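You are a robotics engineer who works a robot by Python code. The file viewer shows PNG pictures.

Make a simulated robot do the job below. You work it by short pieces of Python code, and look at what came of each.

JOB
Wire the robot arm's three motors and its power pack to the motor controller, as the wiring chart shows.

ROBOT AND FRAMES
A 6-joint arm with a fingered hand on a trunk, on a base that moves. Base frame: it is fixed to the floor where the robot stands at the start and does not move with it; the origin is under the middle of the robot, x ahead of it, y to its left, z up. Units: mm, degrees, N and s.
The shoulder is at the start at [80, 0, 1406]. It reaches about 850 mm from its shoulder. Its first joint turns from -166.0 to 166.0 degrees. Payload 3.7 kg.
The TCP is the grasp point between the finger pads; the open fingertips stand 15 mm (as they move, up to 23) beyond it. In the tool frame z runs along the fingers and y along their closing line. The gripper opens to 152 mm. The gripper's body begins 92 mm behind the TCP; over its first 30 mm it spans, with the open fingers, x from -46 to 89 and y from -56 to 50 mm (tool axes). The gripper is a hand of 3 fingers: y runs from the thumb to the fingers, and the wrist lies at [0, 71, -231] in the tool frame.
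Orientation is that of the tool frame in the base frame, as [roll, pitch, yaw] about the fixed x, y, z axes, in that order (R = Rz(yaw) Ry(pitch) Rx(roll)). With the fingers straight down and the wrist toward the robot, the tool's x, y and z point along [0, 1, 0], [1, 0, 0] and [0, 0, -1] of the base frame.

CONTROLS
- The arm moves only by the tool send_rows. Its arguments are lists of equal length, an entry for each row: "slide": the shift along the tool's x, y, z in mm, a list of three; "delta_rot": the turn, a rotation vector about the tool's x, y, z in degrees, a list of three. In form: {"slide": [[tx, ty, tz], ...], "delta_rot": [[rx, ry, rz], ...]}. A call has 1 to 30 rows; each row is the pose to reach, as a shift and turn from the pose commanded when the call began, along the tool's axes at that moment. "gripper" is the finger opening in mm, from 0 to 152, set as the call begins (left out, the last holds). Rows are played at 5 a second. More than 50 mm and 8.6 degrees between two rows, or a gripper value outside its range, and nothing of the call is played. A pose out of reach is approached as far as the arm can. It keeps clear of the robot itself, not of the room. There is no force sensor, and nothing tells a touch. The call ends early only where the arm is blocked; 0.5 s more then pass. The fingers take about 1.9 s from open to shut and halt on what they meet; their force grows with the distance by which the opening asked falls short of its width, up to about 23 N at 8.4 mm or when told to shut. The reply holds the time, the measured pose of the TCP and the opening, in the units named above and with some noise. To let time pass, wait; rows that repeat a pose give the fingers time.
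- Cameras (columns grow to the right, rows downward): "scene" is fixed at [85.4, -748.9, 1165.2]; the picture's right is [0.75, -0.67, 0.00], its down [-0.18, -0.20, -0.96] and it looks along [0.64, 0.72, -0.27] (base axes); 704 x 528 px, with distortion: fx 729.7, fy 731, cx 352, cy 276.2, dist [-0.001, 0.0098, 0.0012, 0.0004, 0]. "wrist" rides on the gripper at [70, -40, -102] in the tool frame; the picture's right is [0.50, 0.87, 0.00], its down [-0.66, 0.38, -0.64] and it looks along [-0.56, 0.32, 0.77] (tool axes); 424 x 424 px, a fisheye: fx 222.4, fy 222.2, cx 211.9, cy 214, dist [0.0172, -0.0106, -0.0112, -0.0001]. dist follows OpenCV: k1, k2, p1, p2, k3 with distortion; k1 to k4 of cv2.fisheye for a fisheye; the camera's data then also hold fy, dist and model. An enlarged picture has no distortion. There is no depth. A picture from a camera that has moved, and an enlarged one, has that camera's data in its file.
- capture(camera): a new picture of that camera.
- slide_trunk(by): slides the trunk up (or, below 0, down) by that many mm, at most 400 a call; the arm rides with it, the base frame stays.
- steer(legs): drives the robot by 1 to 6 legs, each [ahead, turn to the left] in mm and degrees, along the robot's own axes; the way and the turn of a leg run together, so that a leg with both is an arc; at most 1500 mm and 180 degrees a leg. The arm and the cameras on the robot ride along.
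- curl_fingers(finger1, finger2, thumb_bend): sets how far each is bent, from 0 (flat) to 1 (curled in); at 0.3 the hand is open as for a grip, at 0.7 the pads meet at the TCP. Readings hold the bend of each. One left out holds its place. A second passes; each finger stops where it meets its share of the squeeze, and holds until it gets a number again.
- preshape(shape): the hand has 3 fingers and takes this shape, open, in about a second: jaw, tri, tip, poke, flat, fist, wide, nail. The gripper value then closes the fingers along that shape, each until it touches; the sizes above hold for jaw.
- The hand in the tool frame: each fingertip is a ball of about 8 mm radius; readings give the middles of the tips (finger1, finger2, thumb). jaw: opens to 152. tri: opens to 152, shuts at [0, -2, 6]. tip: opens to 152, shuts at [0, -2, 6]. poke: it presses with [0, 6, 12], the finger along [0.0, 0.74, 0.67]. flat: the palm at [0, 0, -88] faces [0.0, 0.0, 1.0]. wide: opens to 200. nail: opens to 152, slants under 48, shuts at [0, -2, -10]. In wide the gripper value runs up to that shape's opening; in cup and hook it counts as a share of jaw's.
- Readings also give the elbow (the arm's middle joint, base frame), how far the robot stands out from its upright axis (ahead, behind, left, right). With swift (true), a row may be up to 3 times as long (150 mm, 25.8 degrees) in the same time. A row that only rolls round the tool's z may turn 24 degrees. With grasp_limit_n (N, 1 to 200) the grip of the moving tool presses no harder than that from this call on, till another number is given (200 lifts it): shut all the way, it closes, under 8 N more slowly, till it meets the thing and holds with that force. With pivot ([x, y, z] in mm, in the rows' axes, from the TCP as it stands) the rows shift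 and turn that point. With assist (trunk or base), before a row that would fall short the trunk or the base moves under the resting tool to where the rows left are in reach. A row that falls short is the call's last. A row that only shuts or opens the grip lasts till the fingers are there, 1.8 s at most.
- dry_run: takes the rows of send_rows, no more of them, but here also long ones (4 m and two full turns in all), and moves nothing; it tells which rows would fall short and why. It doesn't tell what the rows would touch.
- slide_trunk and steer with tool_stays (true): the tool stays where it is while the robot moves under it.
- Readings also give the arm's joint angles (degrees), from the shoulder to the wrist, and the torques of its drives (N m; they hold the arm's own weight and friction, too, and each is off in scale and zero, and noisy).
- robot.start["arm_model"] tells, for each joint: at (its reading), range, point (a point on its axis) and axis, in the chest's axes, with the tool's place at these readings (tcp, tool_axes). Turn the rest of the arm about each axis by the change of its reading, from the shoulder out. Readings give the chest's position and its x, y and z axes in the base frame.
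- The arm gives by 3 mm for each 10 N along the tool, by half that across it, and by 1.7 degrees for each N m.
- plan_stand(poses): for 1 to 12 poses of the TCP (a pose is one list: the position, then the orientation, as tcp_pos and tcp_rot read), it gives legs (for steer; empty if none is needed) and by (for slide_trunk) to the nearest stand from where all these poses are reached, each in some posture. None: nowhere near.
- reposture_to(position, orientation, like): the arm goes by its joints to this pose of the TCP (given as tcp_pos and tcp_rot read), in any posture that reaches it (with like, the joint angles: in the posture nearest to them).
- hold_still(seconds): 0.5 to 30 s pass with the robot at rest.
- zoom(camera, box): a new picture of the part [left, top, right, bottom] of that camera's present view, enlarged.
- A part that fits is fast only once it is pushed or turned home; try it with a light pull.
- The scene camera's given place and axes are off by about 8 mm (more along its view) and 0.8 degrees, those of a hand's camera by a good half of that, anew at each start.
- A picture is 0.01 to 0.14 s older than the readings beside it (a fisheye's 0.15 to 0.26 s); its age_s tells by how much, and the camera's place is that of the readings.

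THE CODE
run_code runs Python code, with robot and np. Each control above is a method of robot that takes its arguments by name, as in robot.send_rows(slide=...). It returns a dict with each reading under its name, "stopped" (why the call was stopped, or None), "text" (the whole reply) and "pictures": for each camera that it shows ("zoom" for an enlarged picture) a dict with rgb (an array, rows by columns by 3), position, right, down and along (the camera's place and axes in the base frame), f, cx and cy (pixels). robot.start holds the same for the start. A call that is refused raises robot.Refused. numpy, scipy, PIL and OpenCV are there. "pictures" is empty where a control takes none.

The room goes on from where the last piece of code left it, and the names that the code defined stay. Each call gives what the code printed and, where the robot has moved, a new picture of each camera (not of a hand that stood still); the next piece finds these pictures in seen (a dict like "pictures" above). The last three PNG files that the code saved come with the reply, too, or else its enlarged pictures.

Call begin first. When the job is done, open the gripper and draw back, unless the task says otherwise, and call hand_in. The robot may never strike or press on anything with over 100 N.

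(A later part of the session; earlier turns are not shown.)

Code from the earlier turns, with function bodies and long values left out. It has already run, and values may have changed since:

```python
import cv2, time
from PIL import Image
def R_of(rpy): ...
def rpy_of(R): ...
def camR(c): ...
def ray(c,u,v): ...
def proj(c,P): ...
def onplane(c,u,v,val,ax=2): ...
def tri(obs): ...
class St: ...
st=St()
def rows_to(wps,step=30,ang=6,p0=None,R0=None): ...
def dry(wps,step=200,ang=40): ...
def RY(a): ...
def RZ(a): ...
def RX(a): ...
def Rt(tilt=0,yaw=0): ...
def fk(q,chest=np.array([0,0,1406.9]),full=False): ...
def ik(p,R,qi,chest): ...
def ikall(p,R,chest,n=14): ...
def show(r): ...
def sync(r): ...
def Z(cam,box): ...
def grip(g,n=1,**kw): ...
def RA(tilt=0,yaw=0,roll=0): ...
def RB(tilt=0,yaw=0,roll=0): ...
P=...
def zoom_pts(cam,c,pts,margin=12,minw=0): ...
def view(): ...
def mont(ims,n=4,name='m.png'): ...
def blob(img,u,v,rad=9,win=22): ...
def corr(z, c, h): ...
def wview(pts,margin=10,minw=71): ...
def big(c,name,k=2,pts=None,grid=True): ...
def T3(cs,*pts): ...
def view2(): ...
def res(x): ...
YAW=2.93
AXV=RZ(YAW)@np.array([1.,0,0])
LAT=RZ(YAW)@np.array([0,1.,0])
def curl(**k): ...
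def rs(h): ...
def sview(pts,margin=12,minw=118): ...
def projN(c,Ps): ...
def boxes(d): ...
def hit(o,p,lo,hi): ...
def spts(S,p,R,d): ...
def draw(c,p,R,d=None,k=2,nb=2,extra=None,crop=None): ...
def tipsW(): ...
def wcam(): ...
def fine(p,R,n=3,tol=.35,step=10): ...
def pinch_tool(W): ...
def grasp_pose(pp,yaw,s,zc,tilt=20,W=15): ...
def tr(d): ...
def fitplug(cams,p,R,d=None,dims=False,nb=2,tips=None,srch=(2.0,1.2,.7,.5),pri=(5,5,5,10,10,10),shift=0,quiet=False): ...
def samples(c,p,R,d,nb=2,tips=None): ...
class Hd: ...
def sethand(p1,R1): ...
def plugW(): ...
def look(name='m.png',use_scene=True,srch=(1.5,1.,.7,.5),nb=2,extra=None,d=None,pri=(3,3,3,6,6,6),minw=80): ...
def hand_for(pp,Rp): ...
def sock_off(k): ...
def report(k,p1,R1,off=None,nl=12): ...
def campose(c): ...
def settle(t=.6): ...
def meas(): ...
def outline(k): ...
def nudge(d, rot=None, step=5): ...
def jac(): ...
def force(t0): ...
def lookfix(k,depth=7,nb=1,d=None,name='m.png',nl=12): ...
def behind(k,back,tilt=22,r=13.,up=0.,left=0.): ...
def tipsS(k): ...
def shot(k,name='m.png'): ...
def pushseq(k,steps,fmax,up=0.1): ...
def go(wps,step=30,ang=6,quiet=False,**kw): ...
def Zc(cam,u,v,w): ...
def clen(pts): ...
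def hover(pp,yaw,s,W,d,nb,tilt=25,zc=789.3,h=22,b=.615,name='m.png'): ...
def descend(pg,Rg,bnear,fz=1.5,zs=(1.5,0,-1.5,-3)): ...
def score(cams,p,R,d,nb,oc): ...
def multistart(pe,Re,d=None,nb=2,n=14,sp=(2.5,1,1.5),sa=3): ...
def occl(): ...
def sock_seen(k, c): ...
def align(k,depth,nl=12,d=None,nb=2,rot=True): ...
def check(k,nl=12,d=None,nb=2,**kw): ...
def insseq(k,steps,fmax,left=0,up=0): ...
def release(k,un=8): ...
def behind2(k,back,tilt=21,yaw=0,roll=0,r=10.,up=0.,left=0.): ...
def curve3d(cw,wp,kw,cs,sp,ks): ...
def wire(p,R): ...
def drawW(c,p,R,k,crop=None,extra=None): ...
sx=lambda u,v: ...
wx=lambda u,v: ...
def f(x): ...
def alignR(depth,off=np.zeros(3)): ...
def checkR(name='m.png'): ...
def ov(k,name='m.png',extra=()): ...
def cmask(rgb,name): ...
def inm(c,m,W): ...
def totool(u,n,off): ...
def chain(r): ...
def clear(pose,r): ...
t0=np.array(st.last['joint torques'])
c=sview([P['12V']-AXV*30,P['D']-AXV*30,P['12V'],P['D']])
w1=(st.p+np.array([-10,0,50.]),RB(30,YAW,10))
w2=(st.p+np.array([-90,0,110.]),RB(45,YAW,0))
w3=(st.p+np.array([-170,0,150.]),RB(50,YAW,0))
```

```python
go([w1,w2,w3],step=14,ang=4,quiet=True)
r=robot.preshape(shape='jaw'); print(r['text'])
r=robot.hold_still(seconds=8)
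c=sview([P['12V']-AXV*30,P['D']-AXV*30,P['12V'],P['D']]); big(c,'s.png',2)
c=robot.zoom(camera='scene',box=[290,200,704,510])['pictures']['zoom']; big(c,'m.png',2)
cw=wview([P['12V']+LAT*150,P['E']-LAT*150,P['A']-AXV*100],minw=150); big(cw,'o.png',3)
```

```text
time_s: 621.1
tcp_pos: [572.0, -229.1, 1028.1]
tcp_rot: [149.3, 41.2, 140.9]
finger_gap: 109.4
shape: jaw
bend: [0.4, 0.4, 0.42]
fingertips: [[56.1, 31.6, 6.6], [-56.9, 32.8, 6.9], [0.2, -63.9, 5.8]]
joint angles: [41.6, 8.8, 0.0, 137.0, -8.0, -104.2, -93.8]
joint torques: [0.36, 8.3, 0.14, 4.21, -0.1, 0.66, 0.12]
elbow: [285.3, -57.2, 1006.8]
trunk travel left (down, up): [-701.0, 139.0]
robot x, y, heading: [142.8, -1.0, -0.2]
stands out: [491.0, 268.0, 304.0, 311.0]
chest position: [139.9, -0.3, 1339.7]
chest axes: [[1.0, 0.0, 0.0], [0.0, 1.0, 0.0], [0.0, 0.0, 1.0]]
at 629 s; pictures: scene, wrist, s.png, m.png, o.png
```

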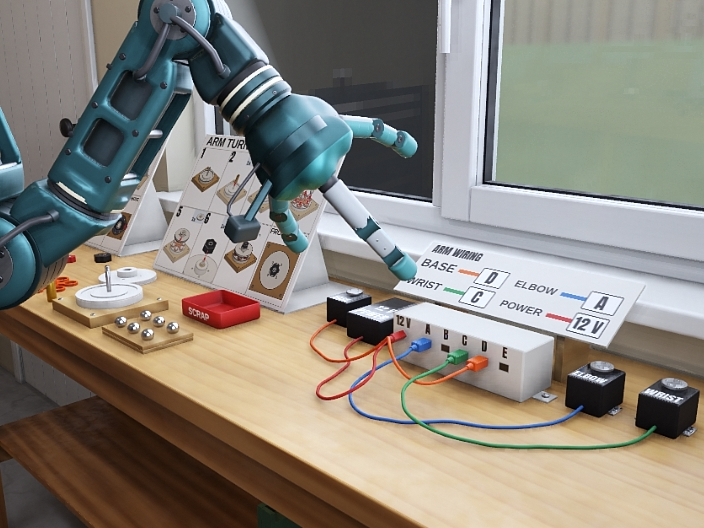

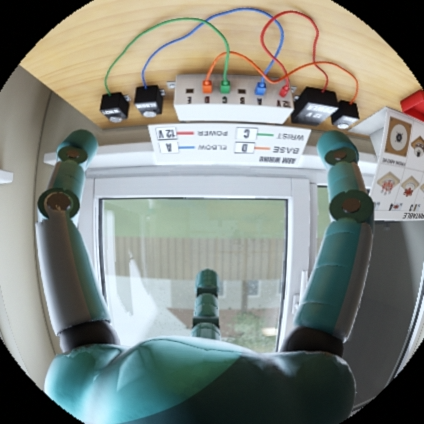

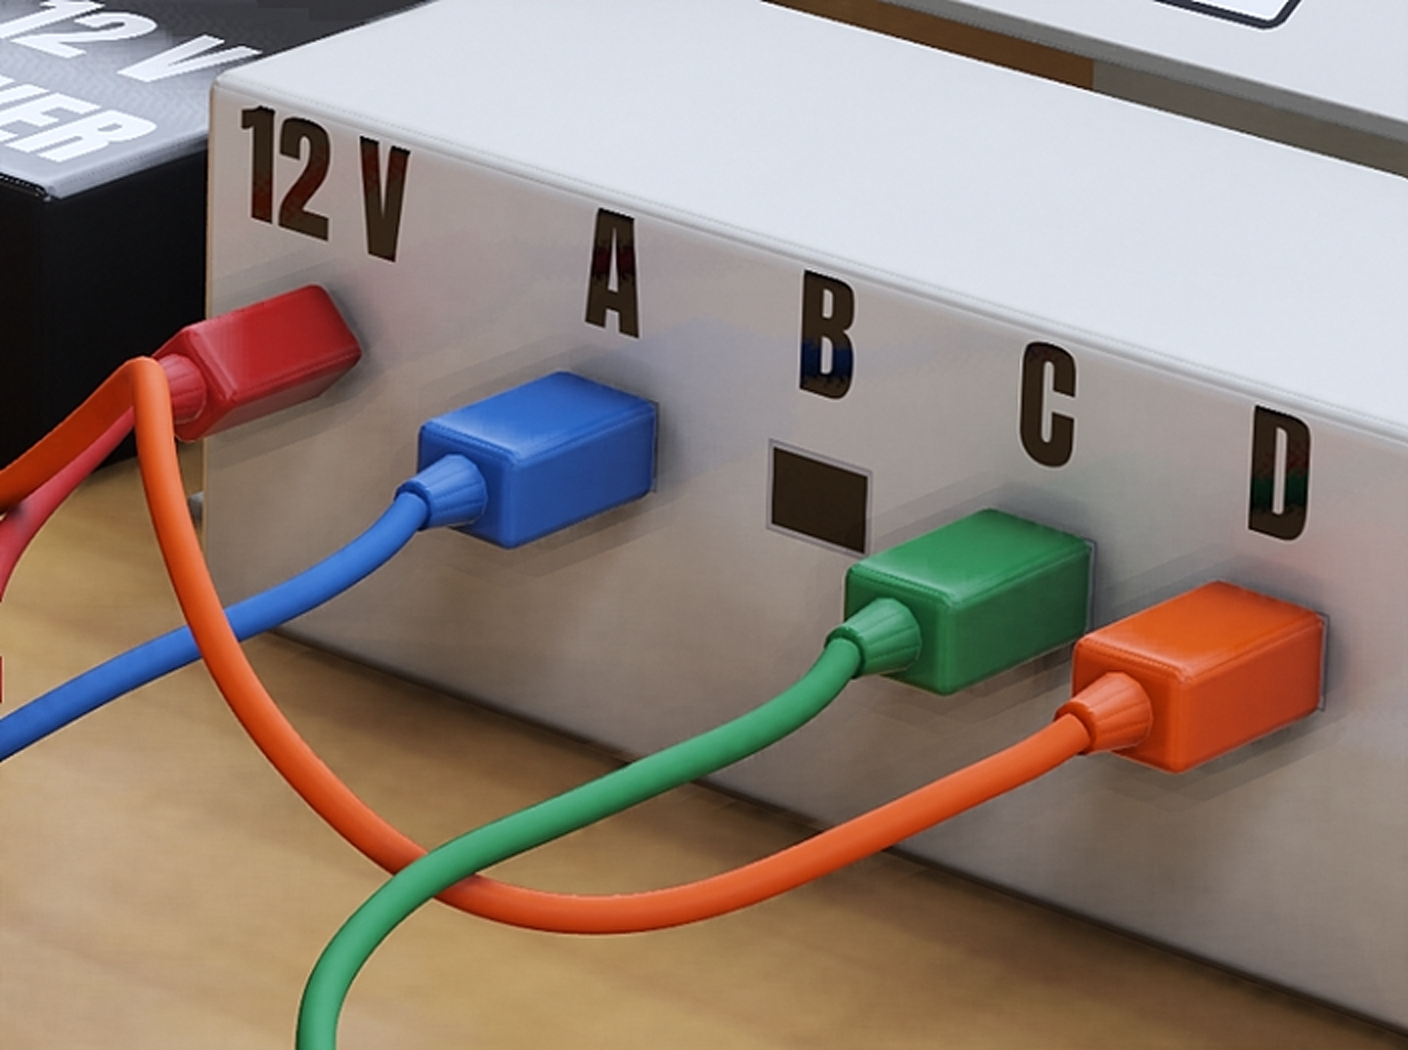

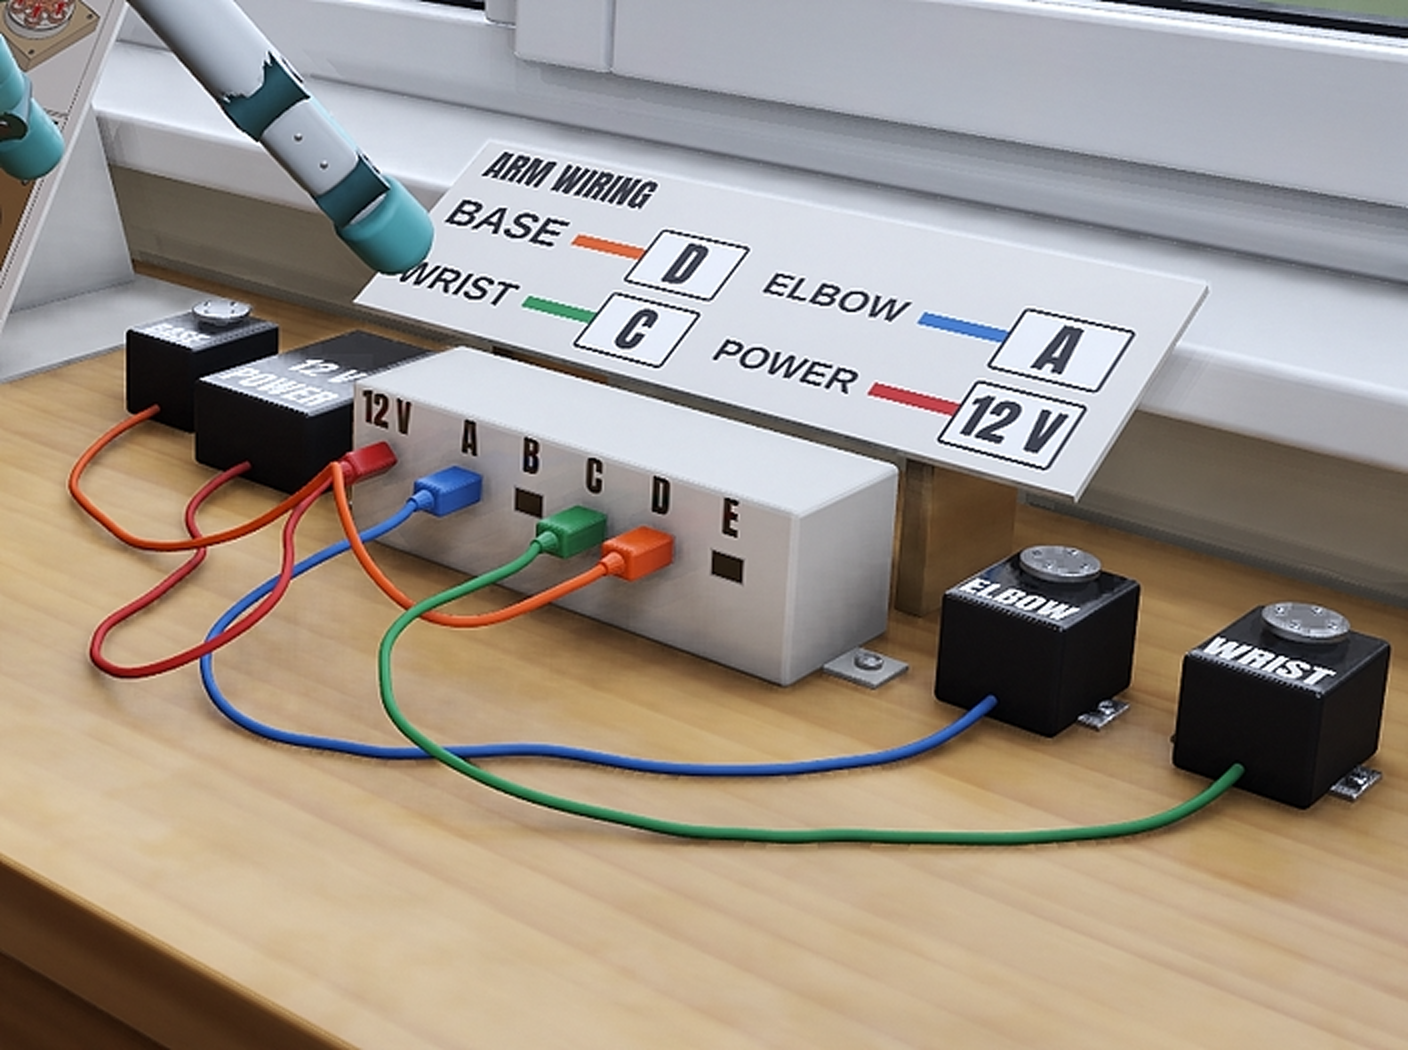

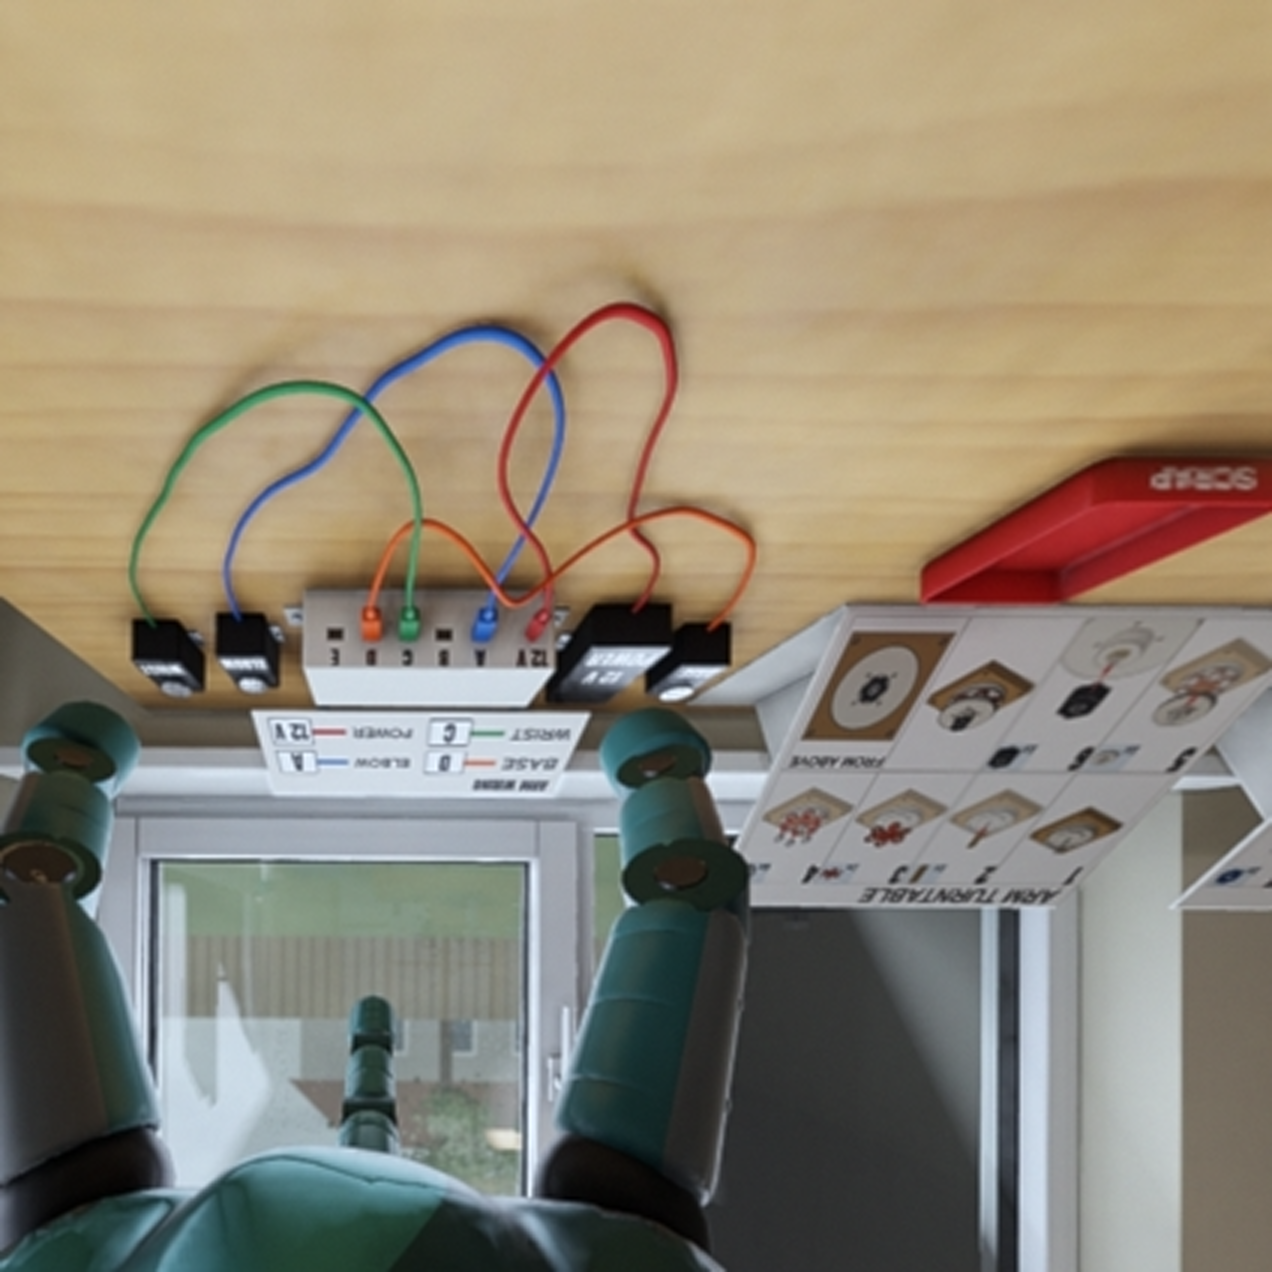

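```python
a=robot.start['pictures']['scene']['rgb']; r=robot.hold_still(seconds=1); print(r['finger_gap'],r['tcp_pos'])
b=robot.capture(camera='scene')['pictures']['scene']['rgb']
Image.fromarray(cv2.resize(np.vstack([a[180:480],b[180:480]]),None,fx=2,fy=2,interpolation=cv2.INTER_CUBIC)).save('m.png')
```

```text
151.7 [572.0, -229.1, 1028.0]
at 630 s; pictures: scene, wrist, m.png
```

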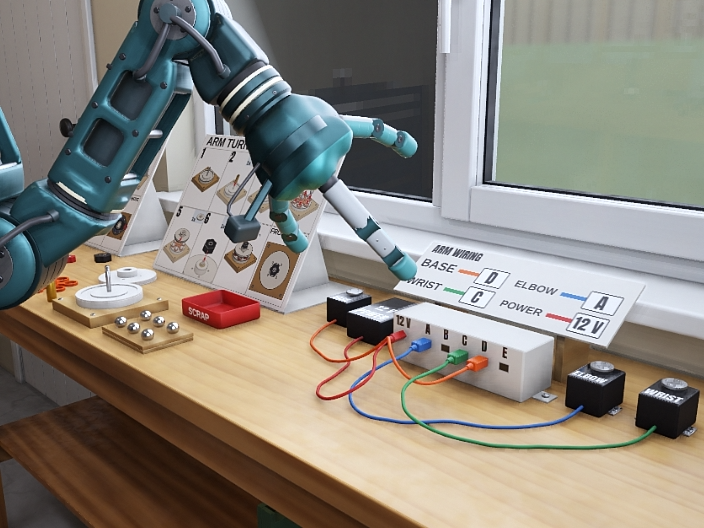

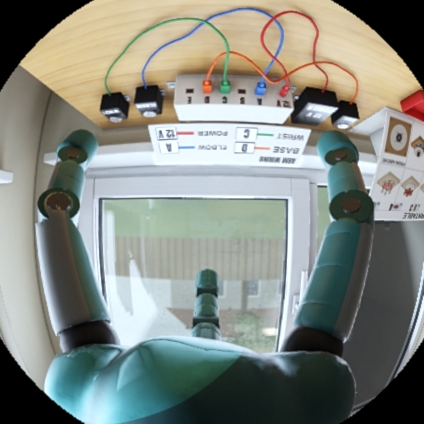

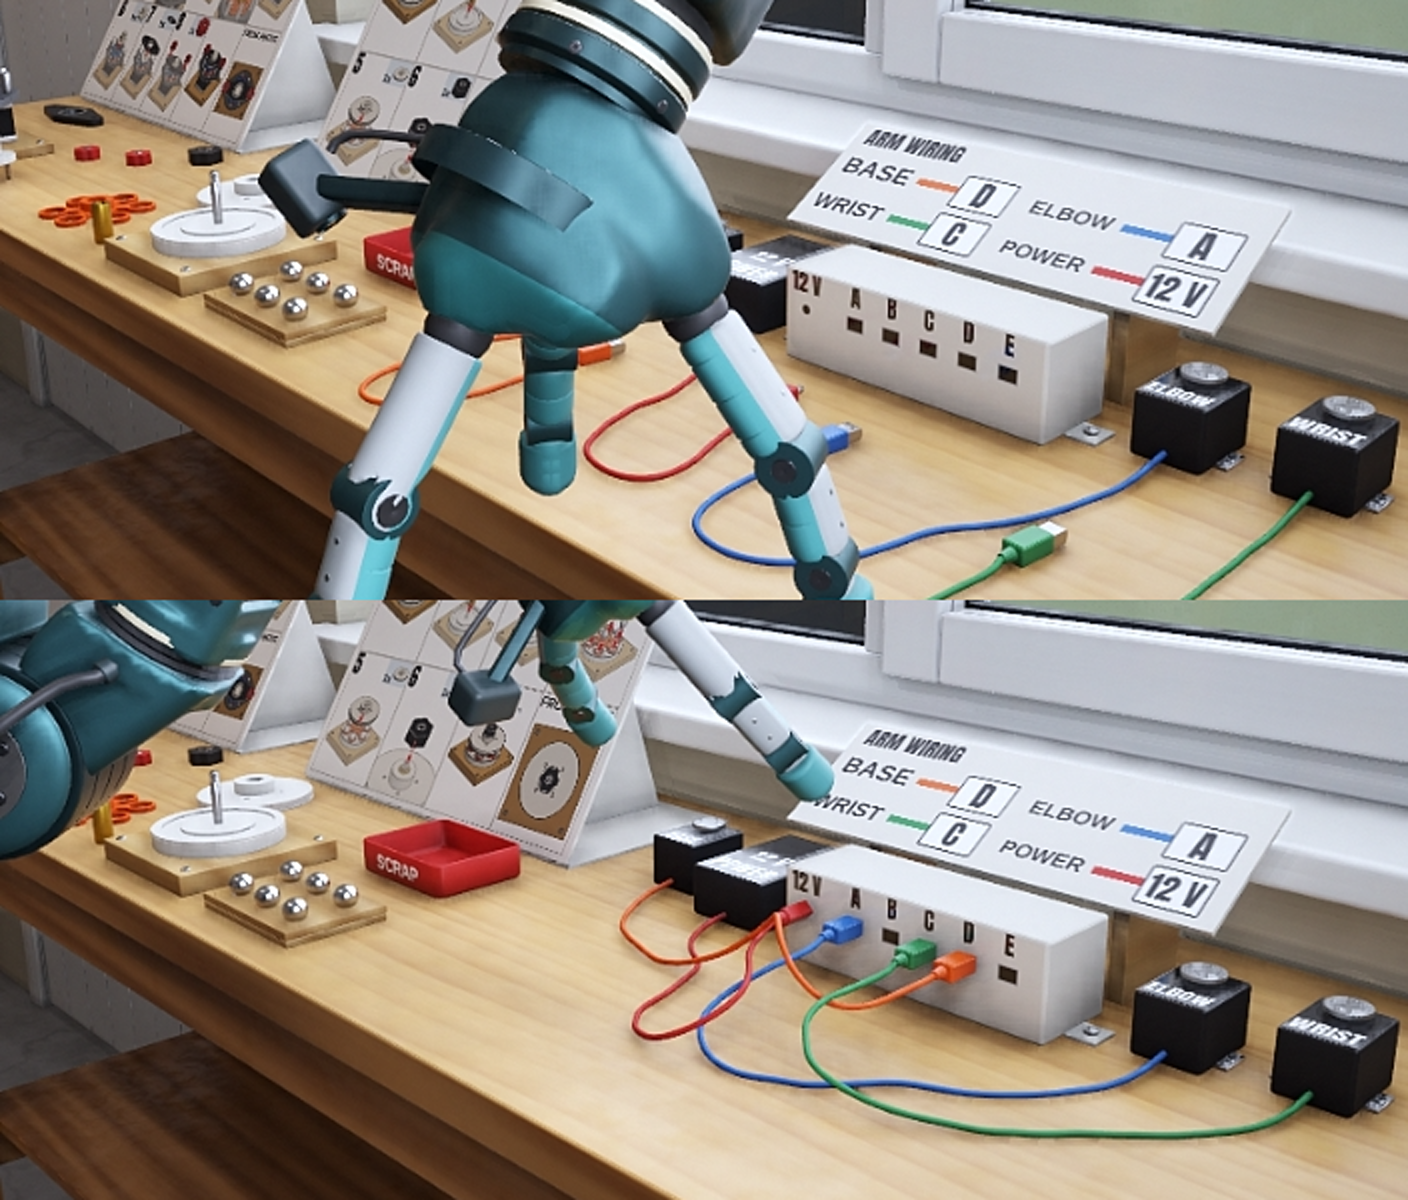

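Request:
hand_in()

```text
Handed in.
```

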